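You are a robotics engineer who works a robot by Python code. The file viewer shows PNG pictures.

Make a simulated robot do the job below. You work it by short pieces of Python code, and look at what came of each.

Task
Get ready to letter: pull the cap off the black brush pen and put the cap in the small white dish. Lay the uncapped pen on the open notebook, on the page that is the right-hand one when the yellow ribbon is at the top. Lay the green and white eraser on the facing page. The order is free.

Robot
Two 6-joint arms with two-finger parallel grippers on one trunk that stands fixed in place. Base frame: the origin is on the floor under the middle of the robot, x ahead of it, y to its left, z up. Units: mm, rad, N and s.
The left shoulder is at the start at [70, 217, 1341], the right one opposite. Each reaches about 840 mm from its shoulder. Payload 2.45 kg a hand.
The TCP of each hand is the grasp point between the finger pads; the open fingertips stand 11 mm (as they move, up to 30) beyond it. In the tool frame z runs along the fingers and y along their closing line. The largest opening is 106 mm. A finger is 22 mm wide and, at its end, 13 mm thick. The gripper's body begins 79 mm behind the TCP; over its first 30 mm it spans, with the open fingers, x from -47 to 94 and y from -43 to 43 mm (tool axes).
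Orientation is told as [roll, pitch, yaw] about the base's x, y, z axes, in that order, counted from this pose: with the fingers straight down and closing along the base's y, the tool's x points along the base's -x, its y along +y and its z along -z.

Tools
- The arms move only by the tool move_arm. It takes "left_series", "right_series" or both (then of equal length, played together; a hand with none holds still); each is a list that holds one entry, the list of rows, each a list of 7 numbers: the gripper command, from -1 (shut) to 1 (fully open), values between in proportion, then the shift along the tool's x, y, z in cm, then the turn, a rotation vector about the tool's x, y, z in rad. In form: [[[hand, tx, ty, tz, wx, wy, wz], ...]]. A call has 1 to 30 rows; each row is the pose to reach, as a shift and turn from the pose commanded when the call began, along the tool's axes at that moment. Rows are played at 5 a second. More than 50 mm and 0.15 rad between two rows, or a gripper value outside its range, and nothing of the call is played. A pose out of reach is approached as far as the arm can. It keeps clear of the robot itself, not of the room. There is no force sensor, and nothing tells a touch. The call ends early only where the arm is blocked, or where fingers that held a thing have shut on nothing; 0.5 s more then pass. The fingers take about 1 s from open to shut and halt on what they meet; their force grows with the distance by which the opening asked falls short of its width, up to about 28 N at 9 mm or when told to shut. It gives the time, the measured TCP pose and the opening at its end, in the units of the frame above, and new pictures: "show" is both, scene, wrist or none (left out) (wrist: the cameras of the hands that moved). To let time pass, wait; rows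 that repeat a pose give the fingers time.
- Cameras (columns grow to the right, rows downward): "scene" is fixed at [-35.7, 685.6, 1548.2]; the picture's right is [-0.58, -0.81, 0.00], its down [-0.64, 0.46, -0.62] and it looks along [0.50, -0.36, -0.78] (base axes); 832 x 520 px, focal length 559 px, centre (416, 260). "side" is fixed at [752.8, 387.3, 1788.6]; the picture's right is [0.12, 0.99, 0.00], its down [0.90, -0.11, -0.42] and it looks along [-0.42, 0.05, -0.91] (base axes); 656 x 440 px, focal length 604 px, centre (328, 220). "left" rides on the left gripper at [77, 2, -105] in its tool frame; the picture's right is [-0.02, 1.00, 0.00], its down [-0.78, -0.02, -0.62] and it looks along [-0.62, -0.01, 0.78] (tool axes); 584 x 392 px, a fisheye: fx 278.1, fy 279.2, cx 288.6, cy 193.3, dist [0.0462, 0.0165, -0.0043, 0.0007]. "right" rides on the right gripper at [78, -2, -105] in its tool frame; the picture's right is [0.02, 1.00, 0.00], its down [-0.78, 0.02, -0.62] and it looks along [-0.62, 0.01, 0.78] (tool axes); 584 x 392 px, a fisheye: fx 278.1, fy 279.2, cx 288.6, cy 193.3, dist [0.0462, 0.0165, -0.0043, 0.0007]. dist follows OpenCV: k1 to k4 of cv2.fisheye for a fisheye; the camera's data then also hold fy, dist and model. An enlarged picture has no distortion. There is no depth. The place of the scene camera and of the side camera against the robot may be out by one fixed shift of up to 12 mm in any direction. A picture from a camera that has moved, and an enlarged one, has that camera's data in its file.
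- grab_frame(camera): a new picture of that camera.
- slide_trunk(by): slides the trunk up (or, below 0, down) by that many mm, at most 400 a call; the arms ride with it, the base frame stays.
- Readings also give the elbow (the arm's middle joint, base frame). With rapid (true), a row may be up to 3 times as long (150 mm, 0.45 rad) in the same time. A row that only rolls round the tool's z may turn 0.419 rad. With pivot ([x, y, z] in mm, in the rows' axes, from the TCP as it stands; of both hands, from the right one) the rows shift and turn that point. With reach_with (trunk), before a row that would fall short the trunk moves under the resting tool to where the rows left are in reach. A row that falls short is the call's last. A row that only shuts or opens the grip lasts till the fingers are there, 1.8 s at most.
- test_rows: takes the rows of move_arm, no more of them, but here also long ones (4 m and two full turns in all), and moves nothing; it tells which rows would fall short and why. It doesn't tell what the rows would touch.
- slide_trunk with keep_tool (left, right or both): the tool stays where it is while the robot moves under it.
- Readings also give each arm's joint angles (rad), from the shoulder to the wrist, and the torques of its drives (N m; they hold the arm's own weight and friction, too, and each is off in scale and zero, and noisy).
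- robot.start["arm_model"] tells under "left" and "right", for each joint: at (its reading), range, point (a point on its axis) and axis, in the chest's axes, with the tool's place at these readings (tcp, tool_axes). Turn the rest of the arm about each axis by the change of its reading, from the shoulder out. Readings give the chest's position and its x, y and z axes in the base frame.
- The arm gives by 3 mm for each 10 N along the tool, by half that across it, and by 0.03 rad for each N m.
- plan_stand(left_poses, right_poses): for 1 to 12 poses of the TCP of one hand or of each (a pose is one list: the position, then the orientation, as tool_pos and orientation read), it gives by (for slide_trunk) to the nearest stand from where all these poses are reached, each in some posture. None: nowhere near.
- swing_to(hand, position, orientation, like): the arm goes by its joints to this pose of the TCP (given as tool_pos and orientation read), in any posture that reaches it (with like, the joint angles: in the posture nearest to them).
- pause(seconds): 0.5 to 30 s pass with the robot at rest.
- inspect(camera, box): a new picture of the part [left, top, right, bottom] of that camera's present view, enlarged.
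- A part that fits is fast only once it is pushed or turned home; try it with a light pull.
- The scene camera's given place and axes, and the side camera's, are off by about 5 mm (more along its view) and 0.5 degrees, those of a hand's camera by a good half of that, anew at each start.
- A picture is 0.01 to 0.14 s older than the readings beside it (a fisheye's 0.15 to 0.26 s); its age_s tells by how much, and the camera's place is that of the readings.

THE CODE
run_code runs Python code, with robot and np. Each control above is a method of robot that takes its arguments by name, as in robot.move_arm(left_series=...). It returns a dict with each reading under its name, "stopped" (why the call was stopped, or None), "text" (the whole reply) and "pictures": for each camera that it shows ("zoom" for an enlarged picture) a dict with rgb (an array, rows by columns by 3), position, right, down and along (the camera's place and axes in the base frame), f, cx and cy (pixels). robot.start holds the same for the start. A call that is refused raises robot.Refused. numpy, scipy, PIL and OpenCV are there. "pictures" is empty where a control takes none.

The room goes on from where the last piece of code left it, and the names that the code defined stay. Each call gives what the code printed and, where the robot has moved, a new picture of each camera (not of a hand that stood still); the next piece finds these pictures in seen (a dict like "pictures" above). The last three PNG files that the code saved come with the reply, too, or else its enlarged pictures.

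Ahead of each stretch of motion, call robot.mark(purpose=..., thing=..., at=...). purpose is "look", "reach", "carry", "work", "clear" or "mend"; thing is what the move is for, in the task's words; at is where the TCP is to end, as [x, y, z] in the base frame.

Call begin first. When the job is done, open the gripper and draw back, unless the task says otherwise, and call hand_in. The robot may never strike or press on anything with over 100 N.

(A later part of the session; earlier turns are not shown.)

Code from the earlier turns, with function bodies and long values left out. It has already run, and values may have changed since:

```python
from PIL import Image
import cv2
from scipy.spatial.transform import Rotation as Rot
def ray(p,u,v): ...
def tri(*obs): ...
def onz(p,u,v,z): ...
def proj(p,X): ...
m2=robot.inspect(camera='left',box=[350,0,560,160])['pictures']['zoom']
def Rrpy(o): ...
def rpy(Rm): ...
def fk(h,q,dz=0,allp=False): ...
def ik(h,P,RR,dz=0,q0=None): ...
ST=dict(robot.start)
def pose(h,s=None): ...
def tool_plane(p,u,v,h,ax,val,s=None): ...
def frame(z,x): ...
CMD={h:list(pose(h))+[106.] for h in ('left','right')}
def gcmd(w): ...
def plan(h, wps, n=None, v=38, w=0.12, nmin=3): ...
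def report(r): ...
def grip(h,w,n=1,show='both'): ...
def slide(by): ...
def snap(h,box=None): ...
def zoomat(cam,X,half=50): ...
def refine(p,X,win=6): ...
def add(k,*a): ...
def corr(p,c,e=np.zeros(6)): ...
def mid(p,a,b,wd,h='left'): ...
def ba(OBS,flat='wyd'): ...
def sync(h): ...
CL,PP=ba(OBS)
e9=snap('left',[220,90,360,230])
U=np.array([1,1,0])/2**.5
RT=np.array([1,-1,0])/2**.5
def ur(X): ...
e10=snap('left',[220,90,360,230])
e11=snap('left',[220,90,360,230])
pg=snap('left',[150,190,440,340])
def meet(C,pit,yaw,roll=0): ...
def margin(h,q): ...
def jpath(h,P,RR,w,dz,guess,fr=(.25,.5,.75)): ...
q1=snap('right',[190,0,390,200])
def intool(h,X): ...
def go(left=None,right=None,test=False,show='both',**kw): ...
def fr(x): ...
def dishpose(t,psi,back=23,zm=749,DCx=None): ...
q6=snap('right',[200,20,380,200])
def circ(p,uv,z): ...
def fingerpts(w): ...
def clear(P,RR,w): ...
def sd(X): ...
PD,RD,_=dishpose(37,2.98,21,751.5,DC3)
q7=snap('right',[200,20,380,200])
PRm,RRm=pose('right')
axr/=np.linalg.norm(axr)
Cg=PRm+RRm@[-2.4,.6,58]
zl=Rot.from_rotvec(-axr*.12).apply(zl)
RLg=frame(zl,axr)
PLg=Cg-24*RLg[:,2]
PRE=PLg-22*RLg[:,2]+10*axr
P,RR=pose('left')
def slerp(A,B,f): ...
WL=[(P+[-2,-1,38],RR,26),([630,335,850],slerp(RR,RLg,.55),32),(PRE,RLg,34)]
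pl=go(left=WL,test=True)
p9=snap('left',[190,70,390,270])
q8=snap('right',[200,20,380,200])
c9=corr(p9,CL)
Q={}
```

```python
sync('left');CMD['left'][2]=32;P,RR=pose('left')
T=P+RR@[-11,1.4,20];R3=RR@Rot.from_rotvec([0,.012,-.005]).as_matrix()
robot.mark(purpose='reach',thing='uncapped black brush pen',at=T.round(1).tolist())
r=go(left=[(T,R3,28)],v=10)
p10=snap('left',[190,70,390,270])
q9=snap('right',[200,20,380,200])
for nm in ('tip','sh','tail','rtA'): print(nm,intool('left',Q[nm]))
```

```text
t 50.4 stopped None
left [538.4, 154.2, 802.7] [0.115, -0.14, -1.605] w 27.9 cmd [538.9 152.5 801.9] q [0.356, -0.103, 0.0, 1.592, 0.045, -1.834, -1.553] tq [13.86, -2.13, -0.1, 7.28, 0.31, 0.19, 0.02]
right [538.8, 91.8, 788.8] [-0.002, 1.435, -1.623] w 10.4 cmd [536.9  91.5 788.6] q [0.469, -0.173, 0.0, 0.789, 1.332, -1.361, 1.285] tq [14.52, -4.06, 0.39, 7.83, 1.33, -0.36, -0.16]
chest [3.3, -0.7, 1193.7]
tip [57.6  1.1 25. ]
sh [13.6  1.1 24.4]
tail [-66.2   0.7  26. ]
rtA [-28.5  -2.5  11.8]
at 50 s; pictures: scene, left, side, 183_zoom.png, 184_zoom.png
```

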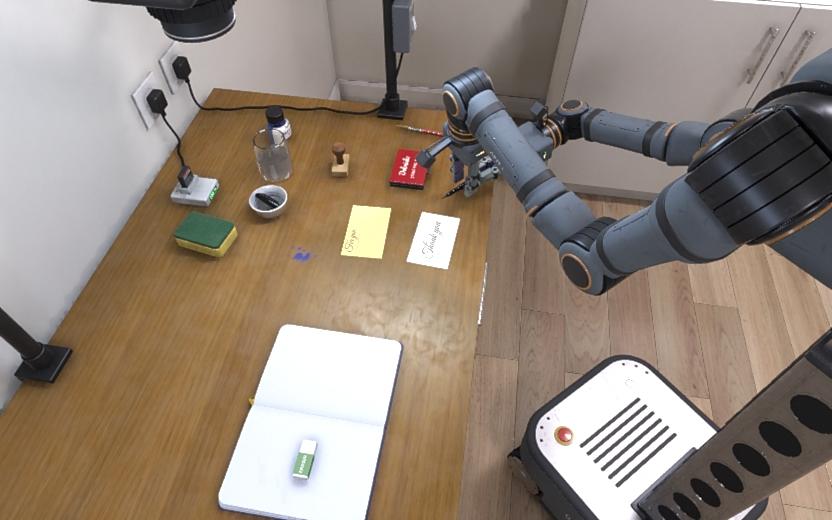

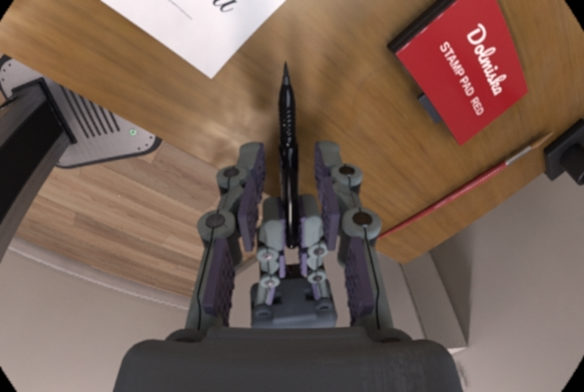

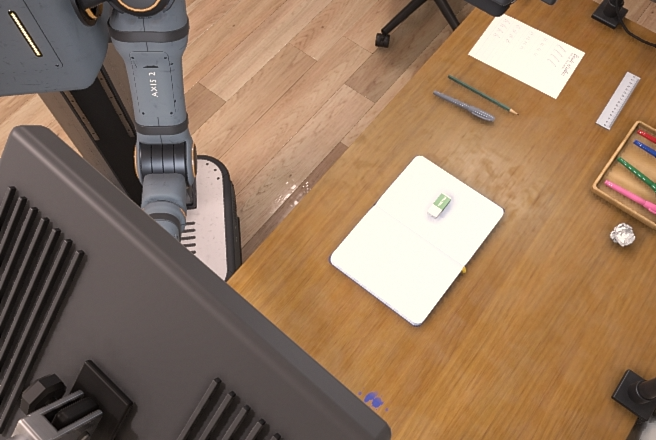

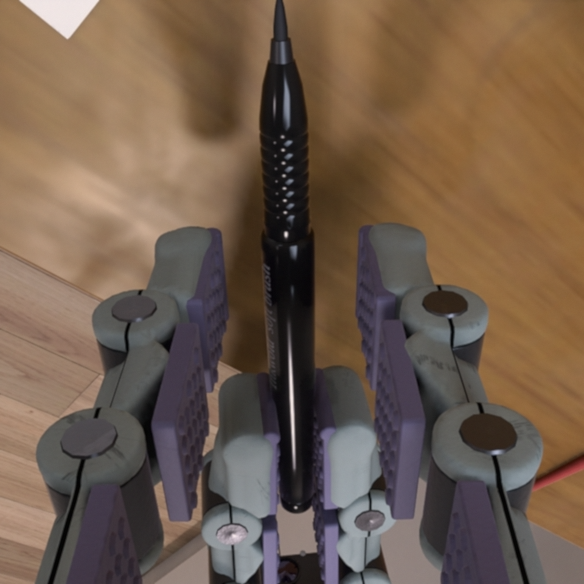

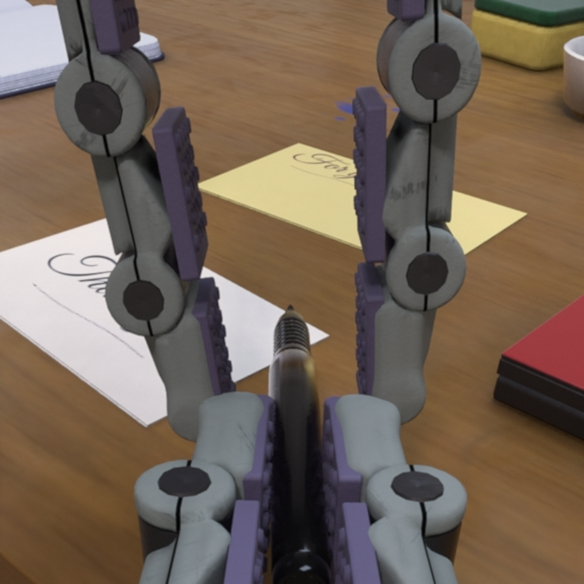

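```python
r=grip('left',0)
p11=snap('left',[190,60,390,260])
q10=snap('right',[230,50,350,170])
```

```text
t 51.3 stopped None
left [538.6, 153.7, 802.4] [0.113, -0.14, -1.605] w 10.8 cmd [538.9 152.5 801.9] q [0.358, -0.103, 0.0, 1.588, 0.044, -1.834, -1.553] tq [15.29, -2.63, 0.56, 7.01, 0.18, 0.33, -0.06]
right [539.0, 91.7, 788.9] [0.0, 1.435, -1.621] w 10.4 cmd [536.9  91.5 788.6] q [0.469, -0.173, 0.0, 0.789, 1.332, -1.361, 1.285] tq [13.87, -4.0, 0.45, 7.46, 1.21, -0.5, -0.16]
chest [3.3, -0.8, 1193.7]
at 51 s; pictures: scene, left, side, 187_zoom.png, 188_zoom.png
```

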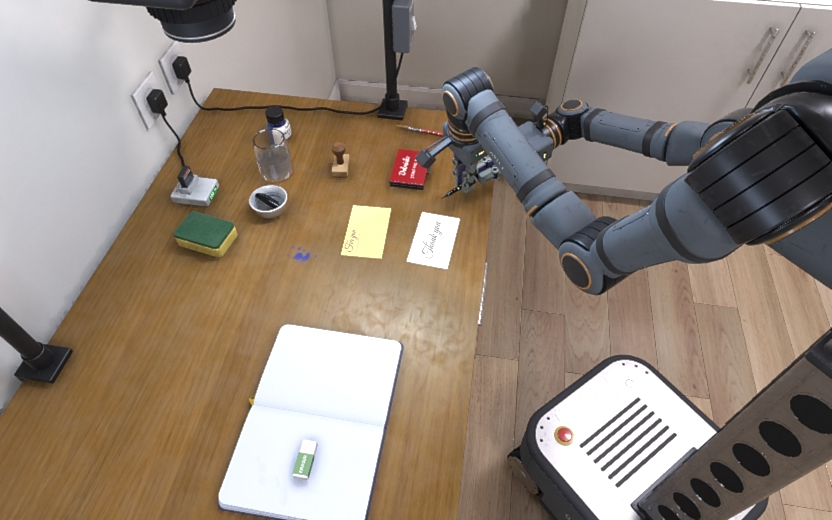

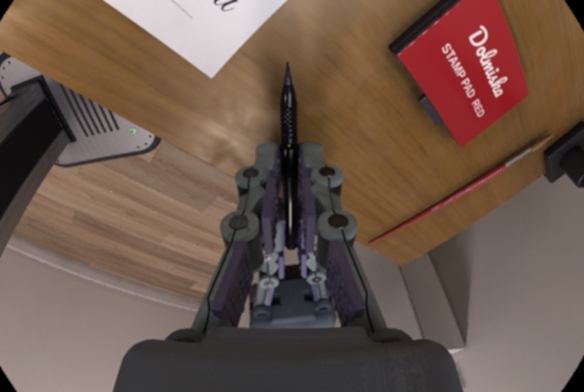

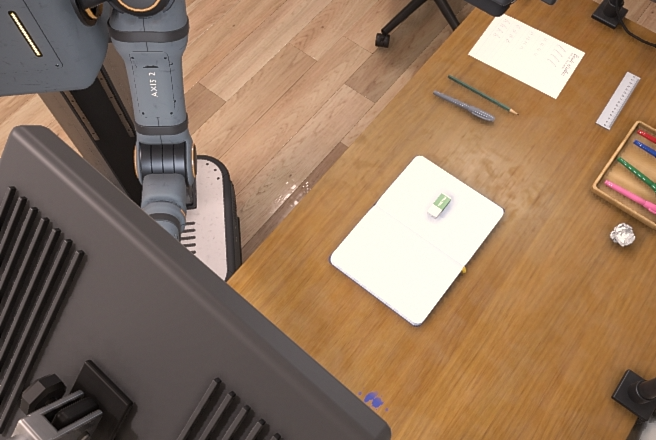

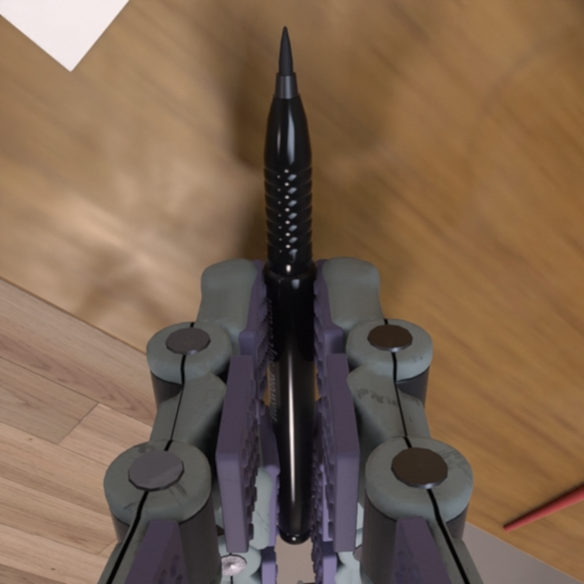

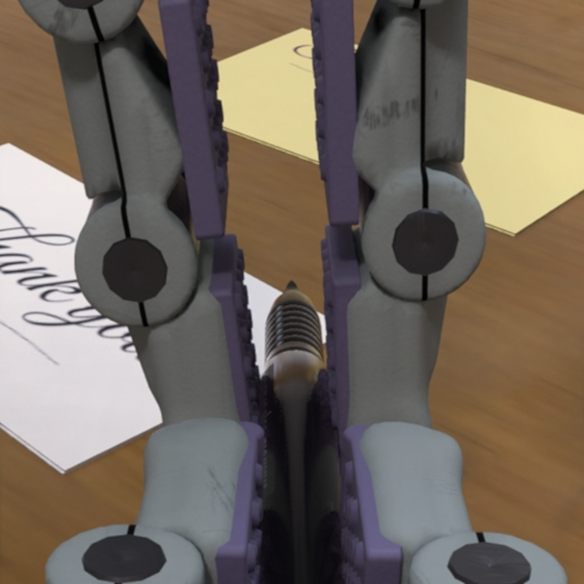

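```python
robot.mark(purpose='clear',thing='uncapped black brush pen',at=ST['right_tool_pos'])
r=grip('right',40)
q11=snap('right',[230,70,350,210])
p12=snap('left',[190,60,390,260])
def rect(p,u,r0=-370,r1=-50,z0=730,z1=765,k=3,kz=6):
    rr,zz=np.meshgrid(np.arange(r0,r1,1/k),np.arange(z1,z0,-1/kz))
    X=u*U+rr[...,None]*RT+zz[...,None]*np.array([0,0,1.])-p['position']
    w=X@p['along'];im=cv2.remap(p['rgb'],(p['cx']+p['f']*(X@p['right'])/w).astype(np.float32),(p['cy']+p['f']*(X@p['down'])/w).astype(np.float32),cv2.INTER_LINEAR)
    for z in (740,745,750,755): im[int((z1-z)*kz),::4]=(255,0,0)
    return im
Image.fromarray(np.vstack([rect(corr(m2,CL),752),rect(corr(pg,CL),752),rect(corr(pg,CL),550.5),rect(q1,752),rect(q6,752),rect(q7,752)])).save('prof.png')
```

```text
t 52.1 stopped None
left [539.8, 153.1, 801.2] [0.113, -0.142, -1.605] w 10.8 cmd [538.9 152.5 801.9] q [0.358, -0.103, 0.0, 1.59, 0.045, -1.834, -1.552] tq [14.91, -1.82, 0.58, 7.36, 0.2, 0.17, -0.04]
right [536.3, 92.3, 789.1] [-0.01, 1.436, -1.631] w 40.2 cmd [536.9  91.5 788.6] q [0.469, -0.173, 0.0, 0.787, 1.332, -1.361, 1.285] tq [14.7, -4.88, 0.49, 7.78, 1.35, -0.38, -0.16]
chest [3.3, -0.8, 1193.7]
at 52 s; pictures: scene, right, side, prof.png
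```

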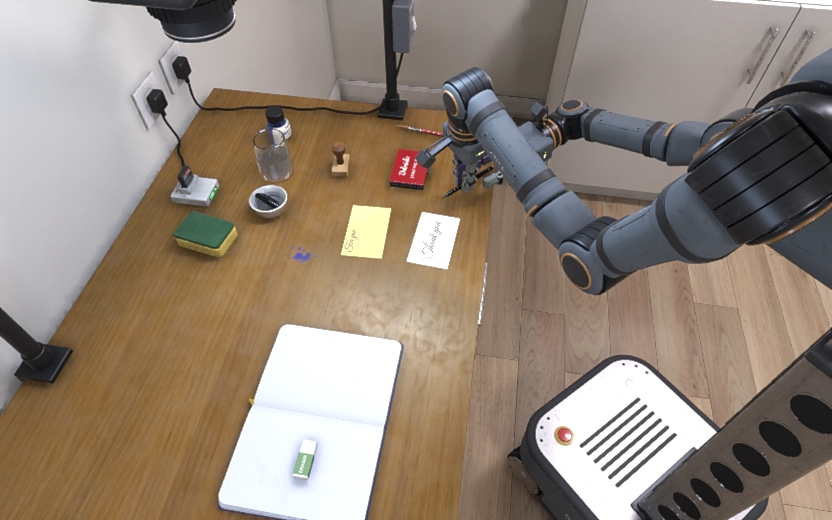

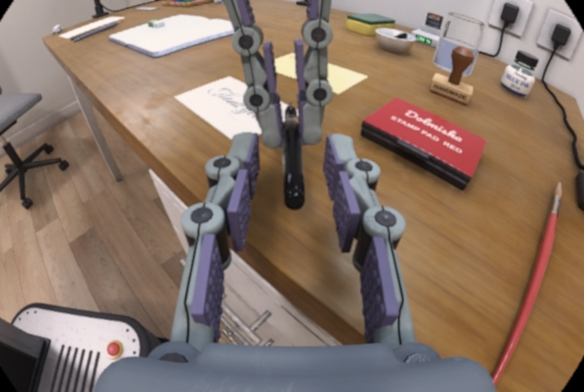

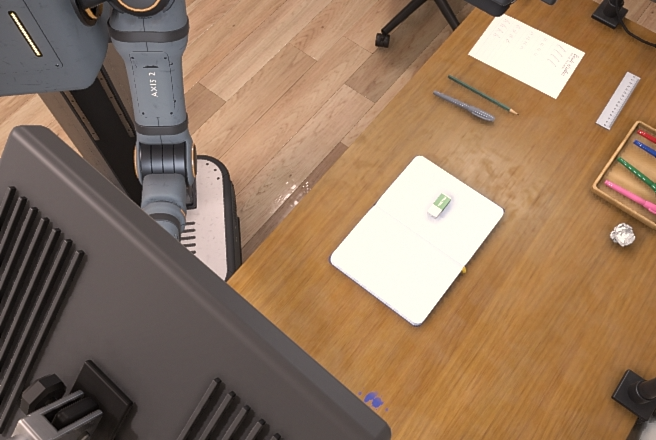

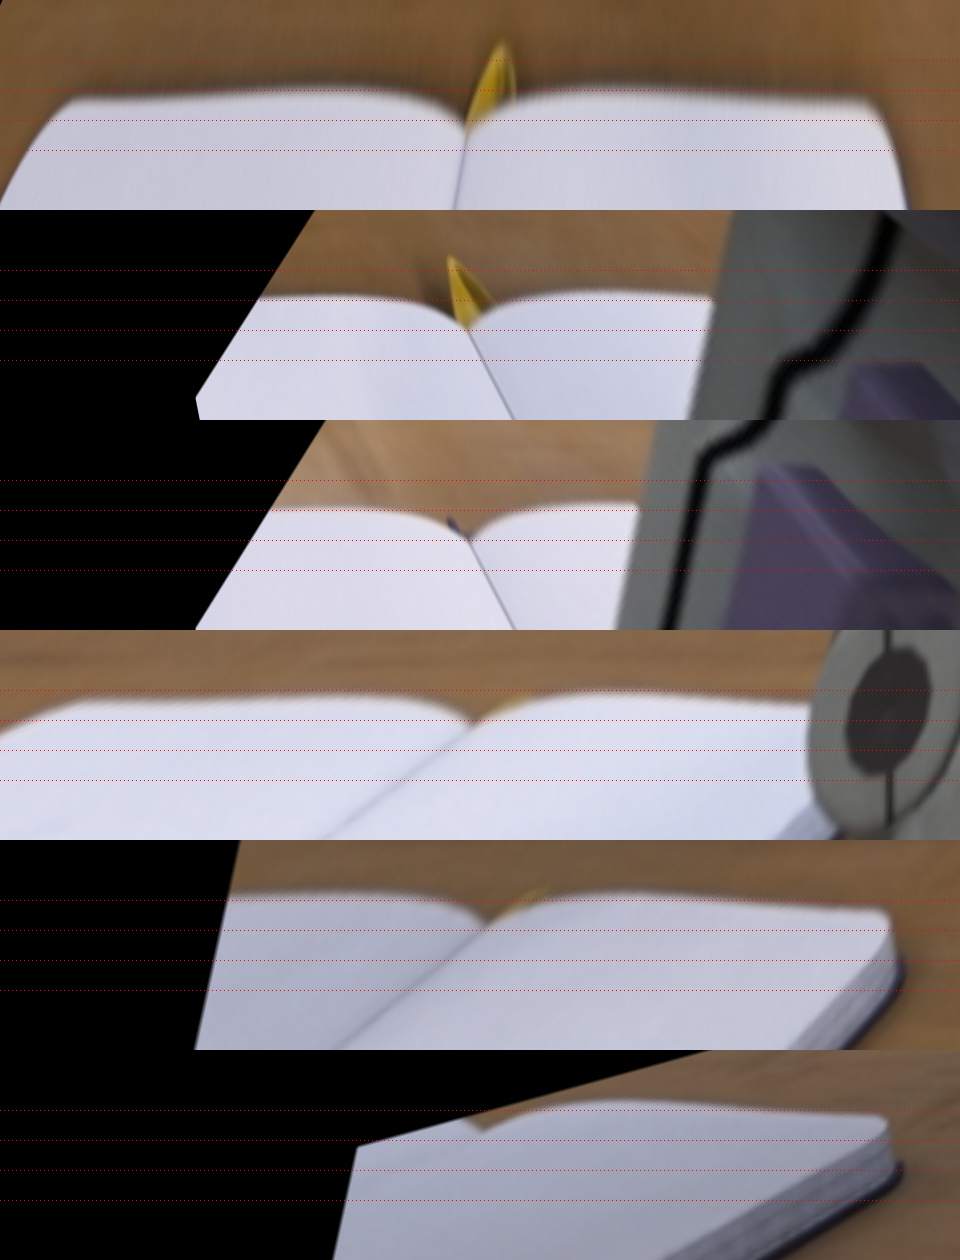

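```python
for p,pts in ((e9,[(201,186),(372,183),(217,379),(367,377)]),(e10,[(201,185),(372,183),(217,380),(367,378)]),(e11,[(206,166),(374,164),(219,358),(367,357)])):
    c=corr(p,CL);a=mid(c,pts[0],pts[1],21.4);b=mid(c,pts[2],pts[3],21.4);print(p['tool'][0][2]-a[0][2],p['tool'][0][2]-b[0][2])
c12=corr(p12,CL)
sync('left');sync('right');P,RR=pose('left');PRm,RRm=pose('right')
TP=U*682+RT*-146+[0,0,779];RP=Rrpy([0,0,-.785])
print(TP,ik('left',TP,RP,-147),ik('left',TP+[0,0,45],RP,-147))
WL=[(P+RR[:,0]*45+[0,0,14],RR,0),([455,420,826],slerp(RR,RP,.65),0),(TP+[8,-12,28],RP,0),(TP+[0,0,8],RP,0)]
WR=[(PRm-RRm[:,2]*90+[0,0,30],RRm,106)]
pl=go(left=WL,right=WR,test=True);print(pl['left'][2][:,:3].round())
Image.fromarray(np.hstack([q11['rgb'],p12['rgb']])).save('t.png')
```

```text
749.8 749.1
764.2 763.7
761.1 760.7
[379.00923472 585.48441482 779.        ] (array([-0.19,  1.21,  0.  ,  1.36,  1.26, -1.32, -0.99]), 0.0) (array([-0.46,  1.57,  0.  ,  1.44,  1.64, -1.12, -0.93]), 1.5)
20 rows every row is in reach
[[540. 156. 802.]
 [541. 164. 803.]
 [541. 177. 806.]
 [541. 196. 809.]
 [539. 222. 812.]
 [531. 252. 815.]
 [519. 284. 818.]
 [504. 317. 821.]
 [488. 350. 824.]
 [472. 382. 825.]
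 [458. 413. 826.]
 [445. 444. 826.]
 [431. 478. 824.]
 [417. 510. 821.]
 [404. 540. 816.]
 [393. 562. 811.]
 [386. 575. 806.]
 [382. 581. 797.]
 [380. 584. 790.]
 [379. 585. 787.]]
at 52 s; pictures: scene, side, t.png
```

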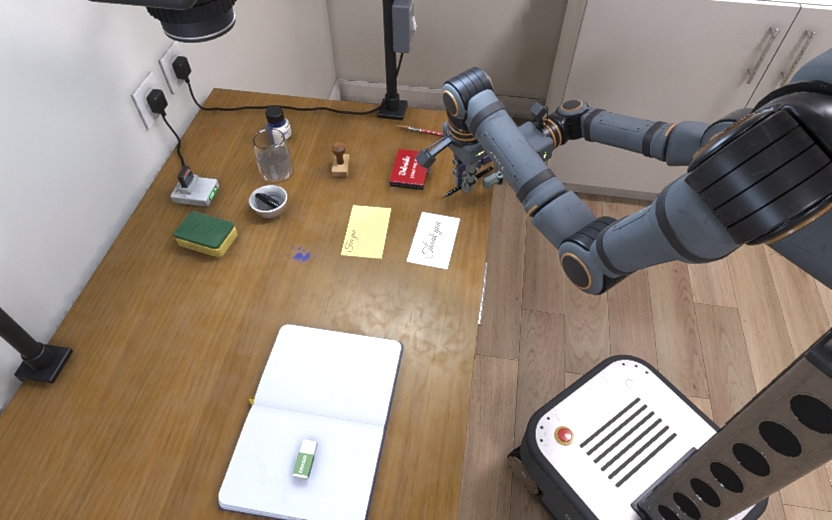

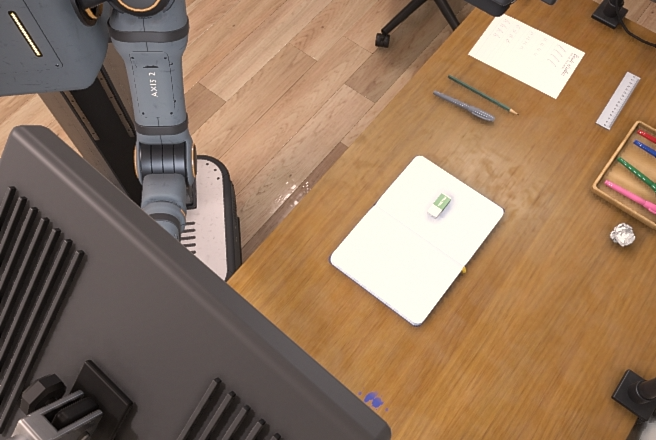

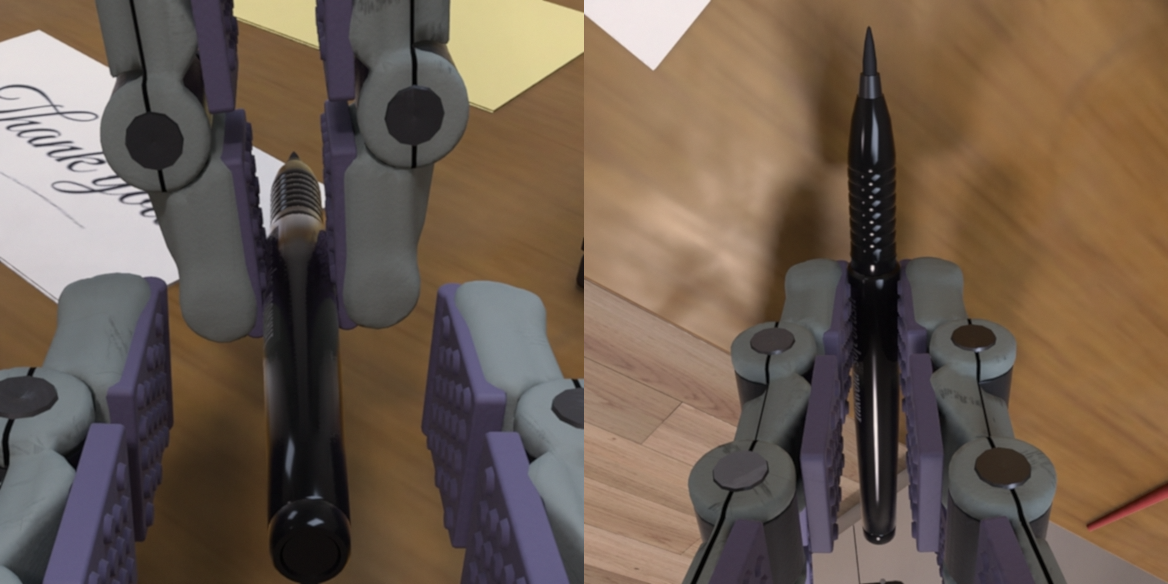

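```python
TP=U*678+RT*-145.5+[0,0,780.3]
WL=[(P+RR[:,0]*45+[0,0,14],RR,0),([455,420,826],slerp(RR,RP,.65),0),(TP+[10,-12,26],RP,0),(TP+[0,0,8],RP,0)]
robot.mark(purpose='carry',thing='uncapped black brush pen',at=TP.round(1).tolist())
r=go(left=WL,right=WR)
p13=snap('left',[170,30,410,270])
s19=zoomat('scene',TP+[8,0,-20],75);s20=zoomat('side',TP+[8,0,-20],60)
```

```text
t 57.5 stopped None
left [376.0, 582.9, 789.8] [0.0, -0.003, -0.788] w 10.8 cmd [376.5 582.3 788.3] q [-0.297, 1.335, 0.0, 1.422, 1.384, -1.239, -0.942] tq [7.72, 14.18, 0.09, 0.59, -0.02, -0.11, -0.1]
right [533.6, 3.6, 832.2] [0.011, 1.434, -1.613] w 104.8 cmd [531.8   3.2 831.2] q [0.358, -0.009, 0.0, 1.11, 1.435, -1.499, 1.473] tq [13.53, -2.0, 0.33, 8.62, 1.29, -0.06, -0.16]
chest [2.4, 2.2, 1195.0]
at 58 s; pictures: scene, right, left, side, 198_zoom.png, 200_zoom.png, 202_zoom.png
```

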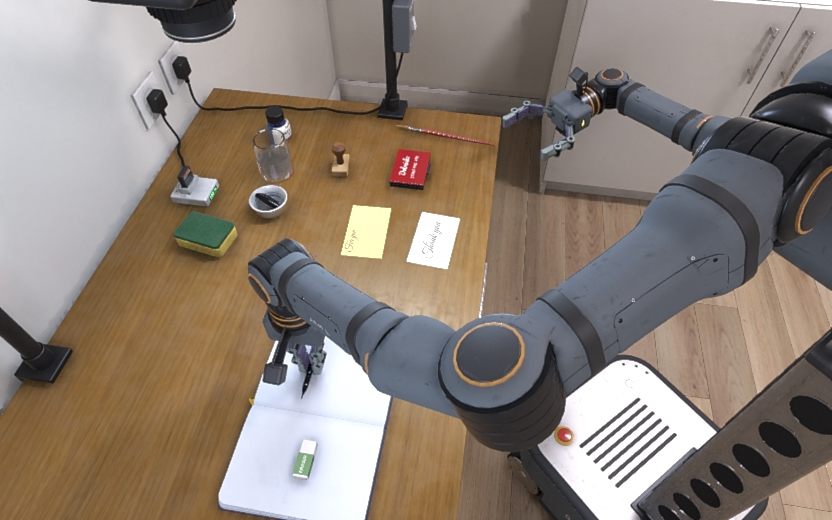

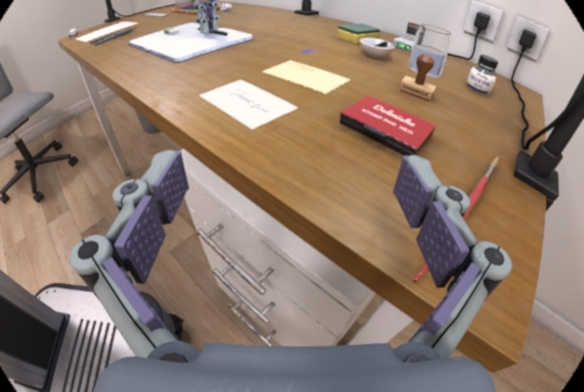

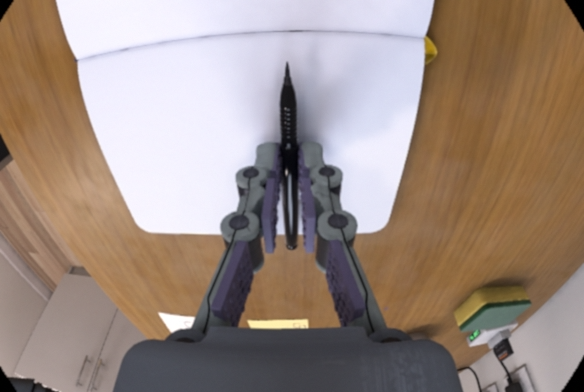

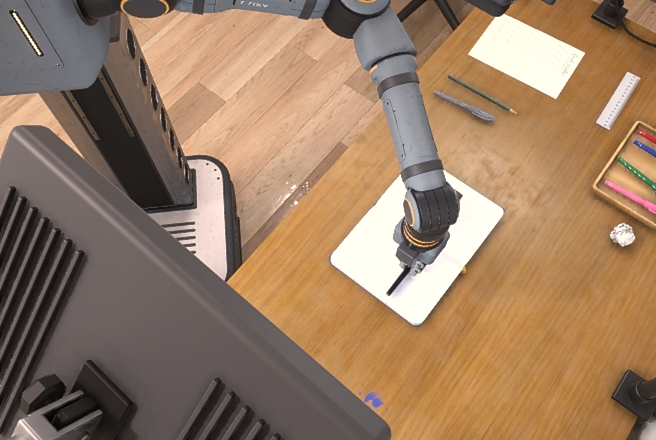

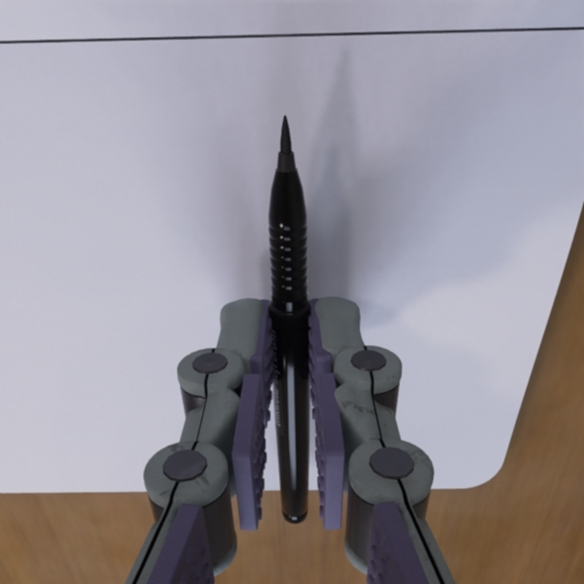

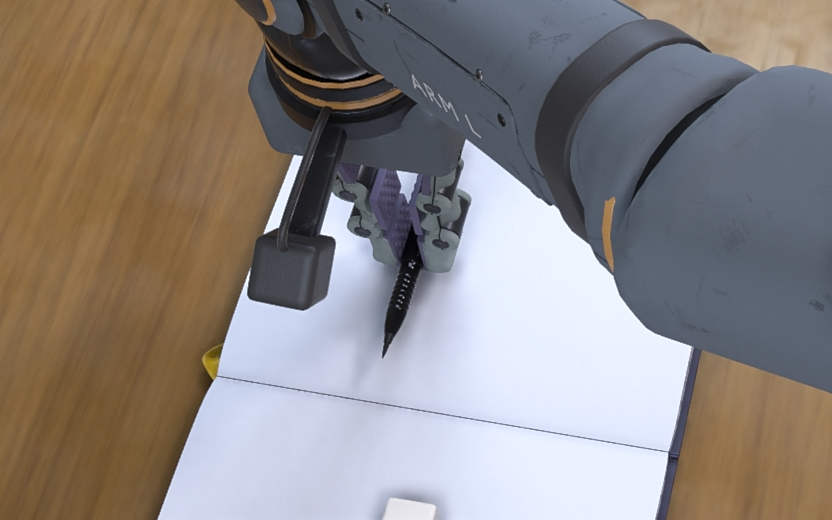

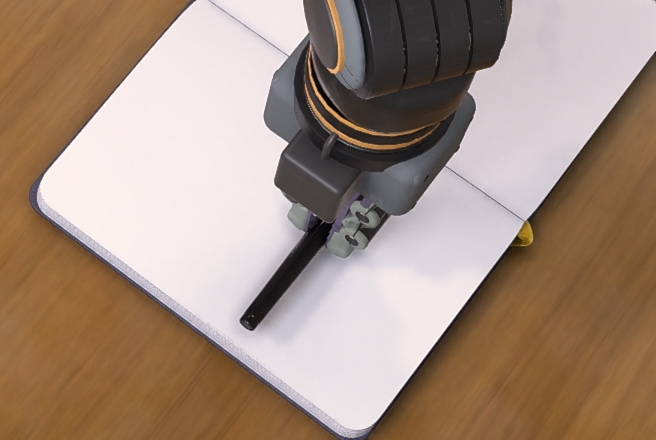

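```python
c=corr(p13,CL);P,RR=pose('left')
print('spine',ur(onz(c,285,35,745)),'edge',ur(onz(c,100,492,748)),'tip',ur(P+RR@[57.6,1,25]),'tail',ur(P+RR@[-66.2,1,26]))
w1=snap('left',[50,30,120,100]);w2=snap('left',[390,5,460,75])
robot.mark(purpose='carry',thing='uncapped black brush pen',at=TP.round(1).tolist())
sync('left')
r=go(left=[([P[0],P[1],780.3],None,0)],v=5)
p14=snap('left',[170,30,410,270])
q12=snap('right',[175,0,245,60])
s21=zoomat('side',TP+[8,0,-20],45)
```

```text
spine [ 677.8 -215.8] edge [605.2 -72.9] tip [ 679.2 -203.8] tail [678.9 -80. ]
t 58.6 stopped None
left [376.1, 582.9, 781.0] [0.0, -0.003, -0.79] w 10.8 cmd [376.  582.9 780.3] q [-0.262, 1.281, 0.0, 1.405, 1.33, -1.262, -0.956] tq [8.38, 13.81, 0.13, 1.29, -0.09, -0.13, -0.02]
right [533.6, 3.7, 832.2] [0.013, 1.434, -1.612] w 104.8 cmd [531.8   3.2 831.2] q [0.358, -0.009, 0.0, 1.11, 1.435, -1.499, 1.473] tq [13.6, -1.35, 0.29, 8.28, 1.38, -0.05, -0.13]
chest [2.4, 2.3, 1195.0]
at 59 s; pictures: scene, left, side, 208_zoom.png, 209_zoom.png, 211_zoom.png
```

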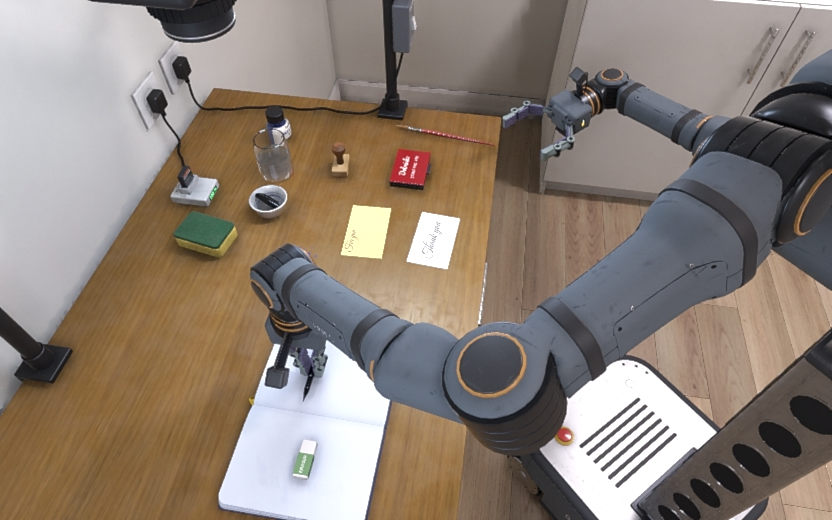

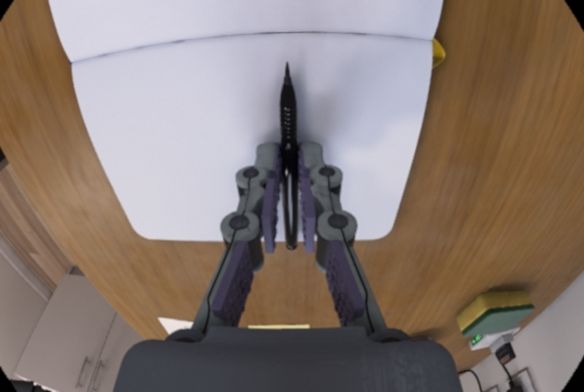

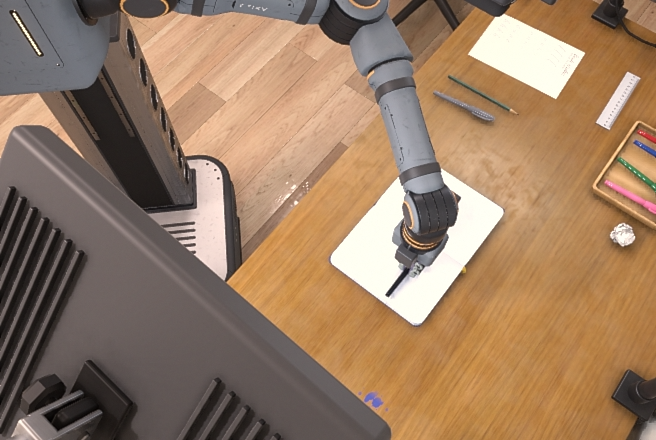

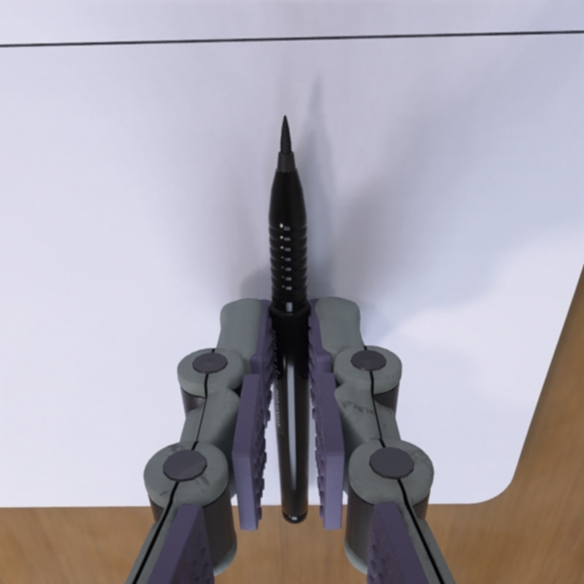

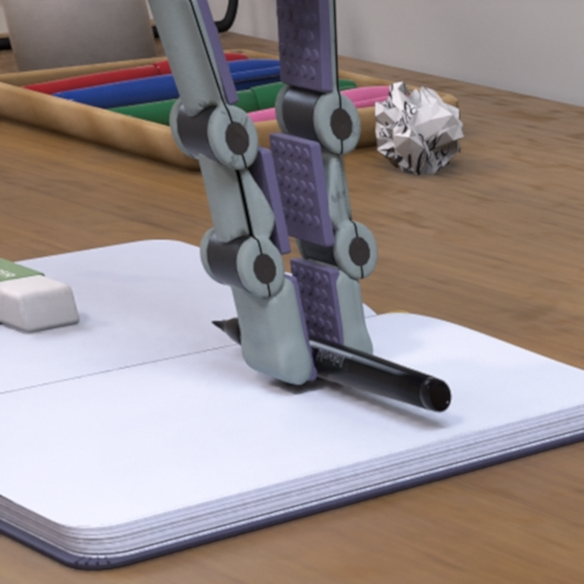

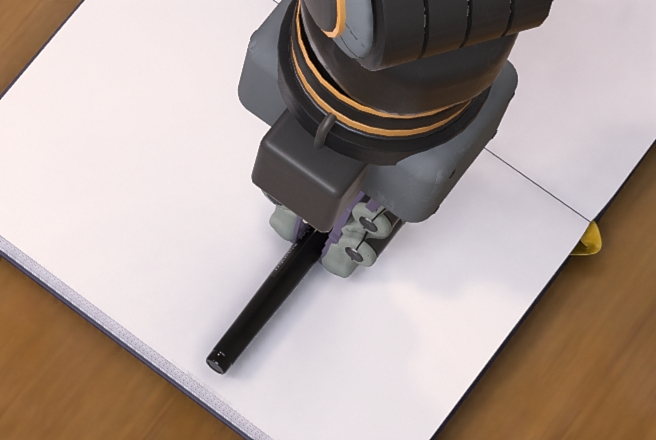

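```python
rows=[[-1,0,0,.14,0,0,0],[-1,0,0,.14,0,0,0],[gcmd(24),0,0,.14,0,0,0]]
robot.mark(purpose='carry',thing='uncapped black brush pen',at=[376,583,779])
r=robot.move_arm(left_series=[rows],show='both');CMD['left'][0]=CMD['left'][0]+CMD['left'][1]@[0,0,1.4];CMD['left'][2]=24;report(r)
p15=snap('left',[170,30,410,270])
q13=snap('right',[175,0,245,60])
s22=zoomat('side',TP+[8,0,-20],45)
```

```text
t 59.6 stopped None
left [376.5, 582.0, 779.4] [0.008, -0.001, -0.79] w 23.5 cmd [376.  582.9 778.9] q [-0.267, 1.285, 0.0, 1.408, 1.325, -1.251, -0.951] tq [7.12, 13.74, 0.26, 1.49, 0.05, -0.15, -0.06]
right [533.6, 3.6, 832.1] [0.012, 1.435, -1.612] w 104.8 cmd [531.8   3.2 831.2] q [0.358, -0.009, 0.0, 1.11, 1.435, -1.499, 1.473] tq [13.35, -1.44, 0.22, 8.11, 1.34, -0.09, -0.22]
chest [2.4, 2.2, 1195.0]
at 60 s; pictures: scene, left, side, 214_zoom.png, 215_zoom.png, 217_zoom.png
```

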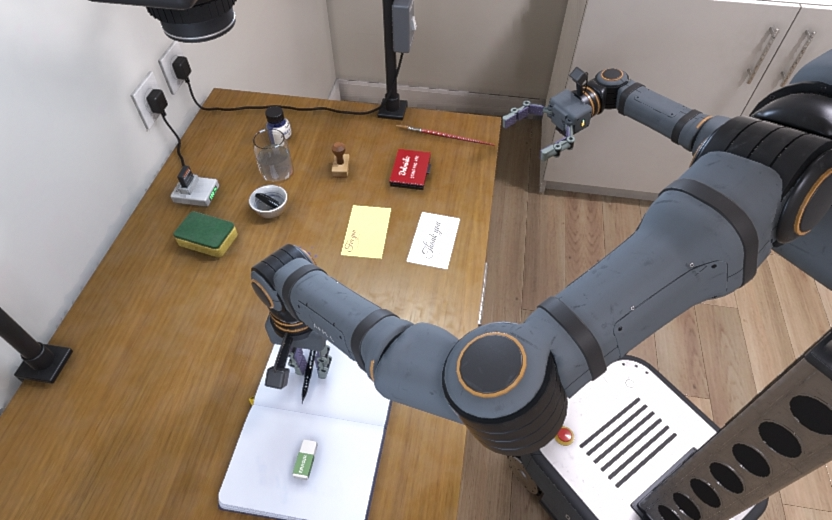

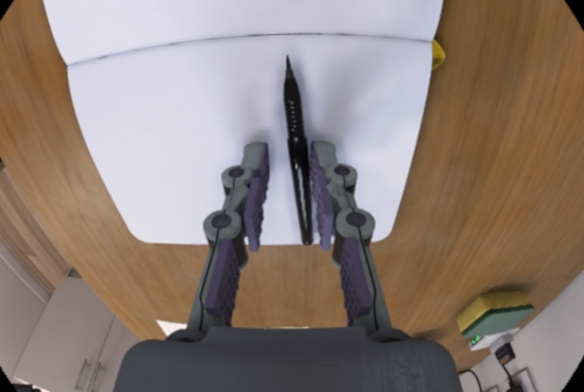

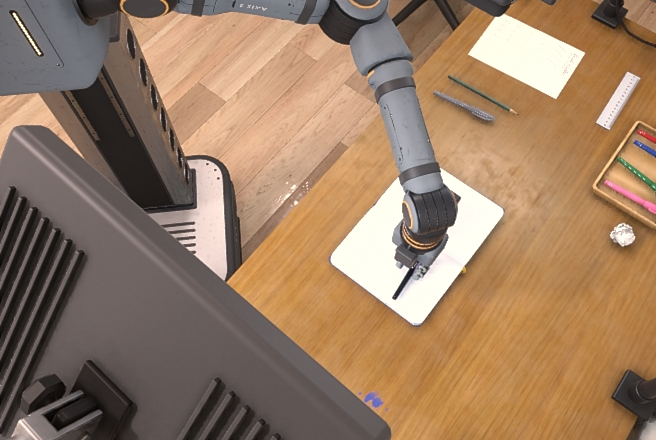

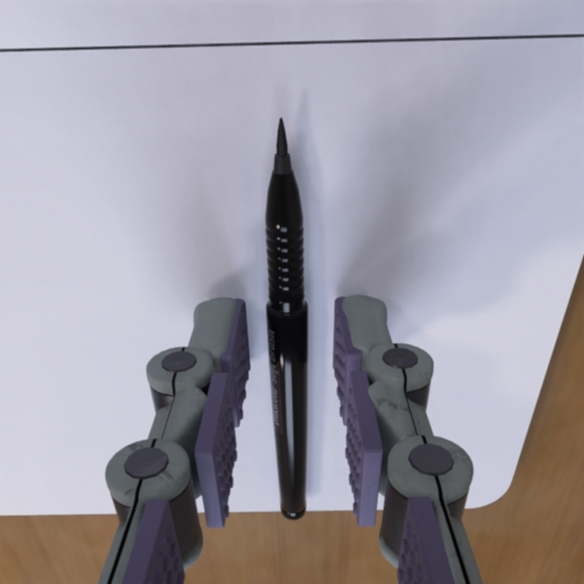

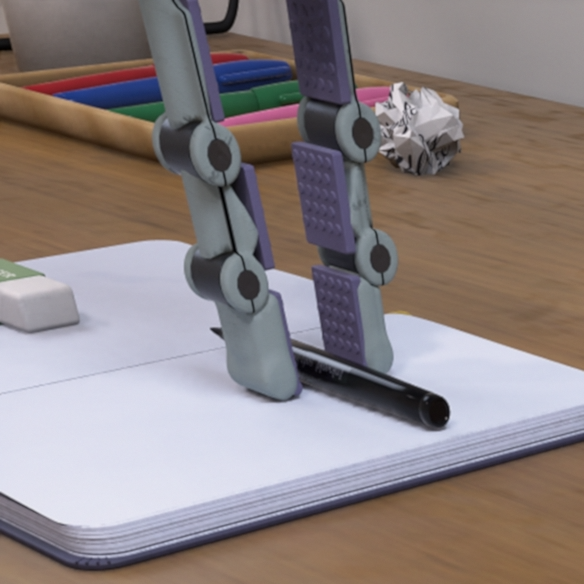

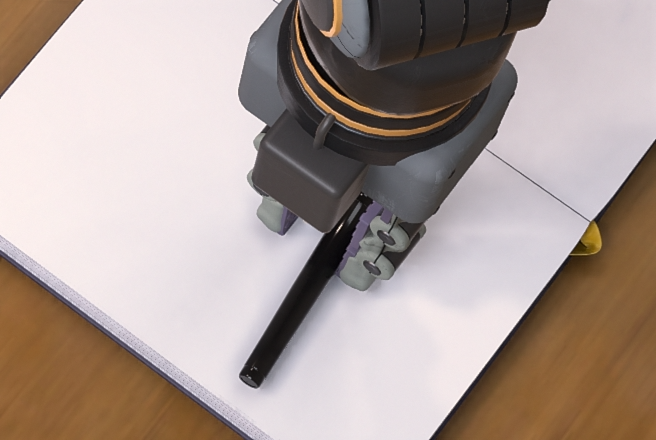

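```python
a=robot.inspect(camera='left',box=[170,30,410,270]);print(a['text'],a.get('t'));p16=a['pictures']['zoom']
p17=snap('left',[250,110,340,200])
q14=snap('right',[175,0,245,60])
```

```text
2.07 times; it has an f, cx and cy of its own None
at 60 s; pictures: 219_zoom.png, 220_zoom.png, 221_zoom.png
```

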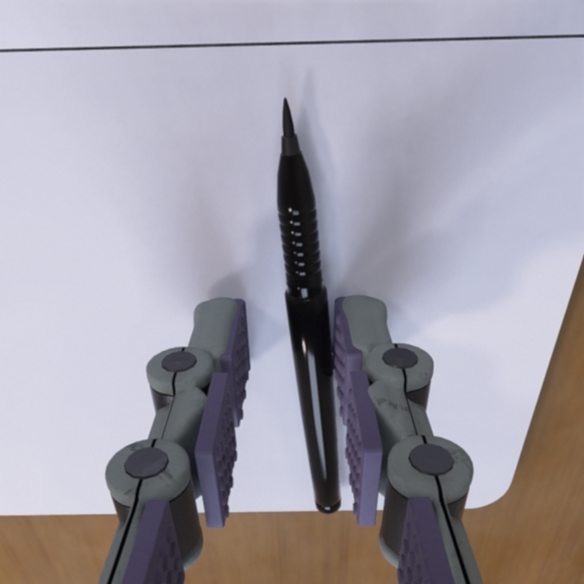

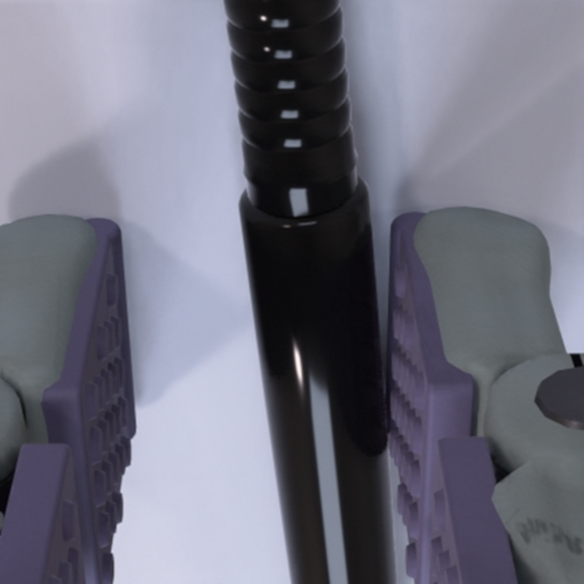

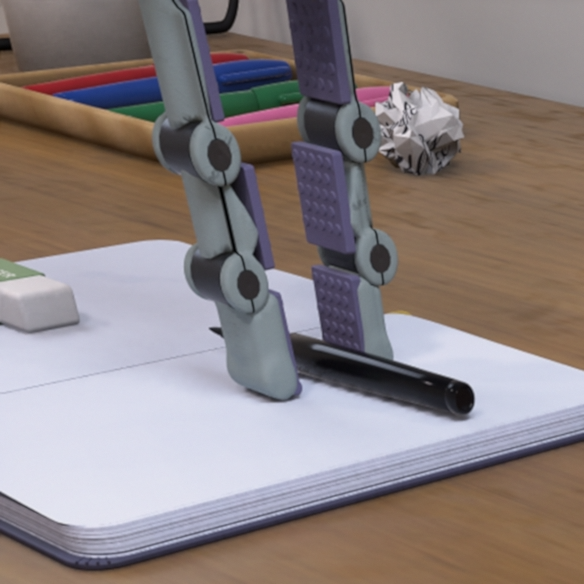

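```python
robot.mark(purpose='clear',thing='uncapped black brush pen',at=[376,583,780])
r=robot.move_arm(left_series=[[[gcmd(38),0,0,-.05,0,0,0],[gcmd(56),0,0,-.1,0,0,0]]],show='both');CMD['left'][0]=CMD['left'][0]+CMD['left'][1]@[0,0,-1];CMD['left'][2]=56;report(r)
p18=snap('left',[170,30,410,270])
```

```text
t 61.1 stopped None
left [376.5, 582.2, 779.2] [0.004, 0.001, -0.791] w 55.9 cmd [376.  582.9 779.9] q [-0.257, 1.274, 0.0, 1.403, 1.318, -1.264, -0.956] tq [7.96, 13.92, 0.53, 1.02, 0.01, -0.07, -0.04]
right [533.6, 3.7, 832.2] [0.012, 1.435, -1.612] w 104.8 cmd [531.8   3.2 831.2] q [0.358, -0.009, 0.0, 1.11, 1.435, -1.499, 1.473] tq [13.64, -0.96, 0.11, 8.54, 1.35, -0.07, -0.19]
chest [2.4, 2.3, 1195.0]
at 61 s; pictures: scene, left, side, 223_zoom.png
```

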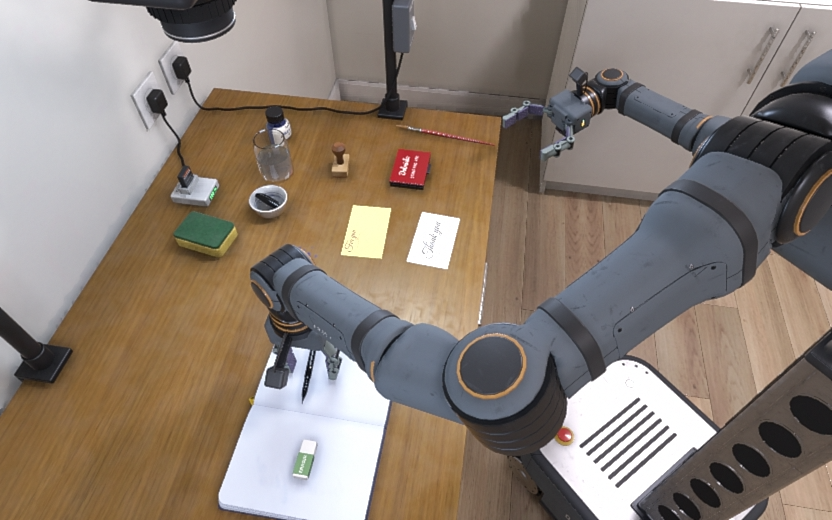

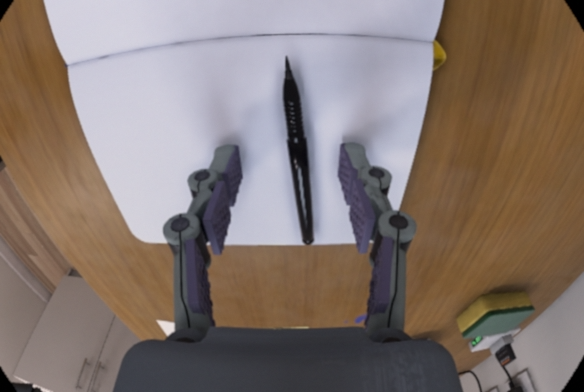

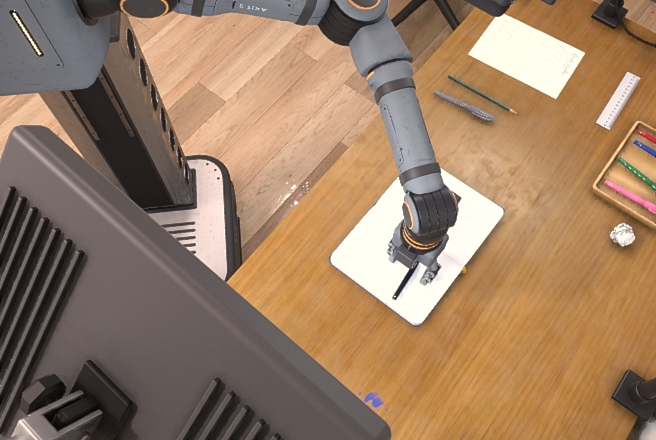

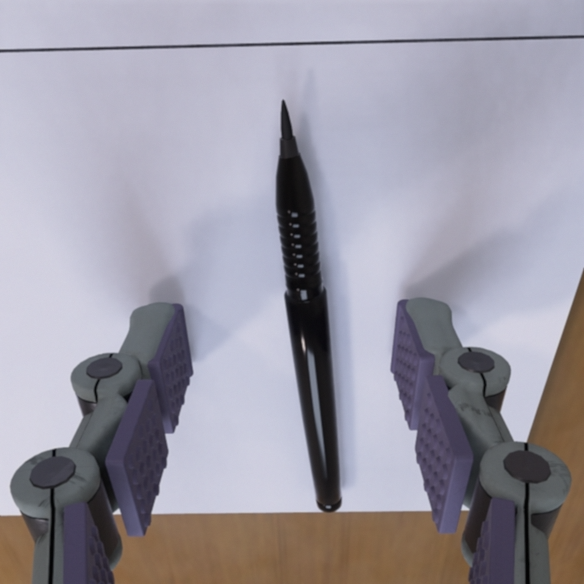

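```python
sync('left');P,RR=pose('left')
T=np.array([470,480,880.])
print(ik('left',T,RR,-147,ST['left_joint angles']))
robot.mark(purpose='clear',thing='uncapped black brush pen',at=T.tolist())
r=go(left=[(P+[8,-4,30],RR,85),(T,RR,106)])
a1=robot.inspect(camera='side',box=[320,140,520,340])['pictures']['zoom']
a2=robot.inspect(camera='right',box=[120,0,270,80])['pictures']['zoom']
a3=zoomat('left',[740,478,760],40)
```

```text
(array([ 0.3 ,  0.89,  0.  ,  1.54,  0.88, -1.85, -0.82]), 0.0)
t 63.3 stopped None
left [471.4, 480.8, 881.5] [0.002, 0.003, -0.789] w 104.8 cmd [470. 480. 880.] q [0.305, 0.899, 0.0, 1.55, 0.89, -1.861, -0.806] tq [12.2, 9.92, 0.2, 4.57, -0.11, -0.09, -0.1]
right [533.5, 3.6, 832.2] [0.014, 1.435, -1.61] w 104.8 cmd [531.8   3.2 831.2] q [0.356, -0.009, 0.0, 1.115, 1.433, -1.499, 1.475] tq [13.71, -1.89, 0.29, 7.95, 1.37, -0.13, -0.2]
chest [2.8, 1.9, 1195.0]
at 63 s; pictures: scene, left, side, 227_zoom.png, 228_zoom.png, 230_zoom.png
```

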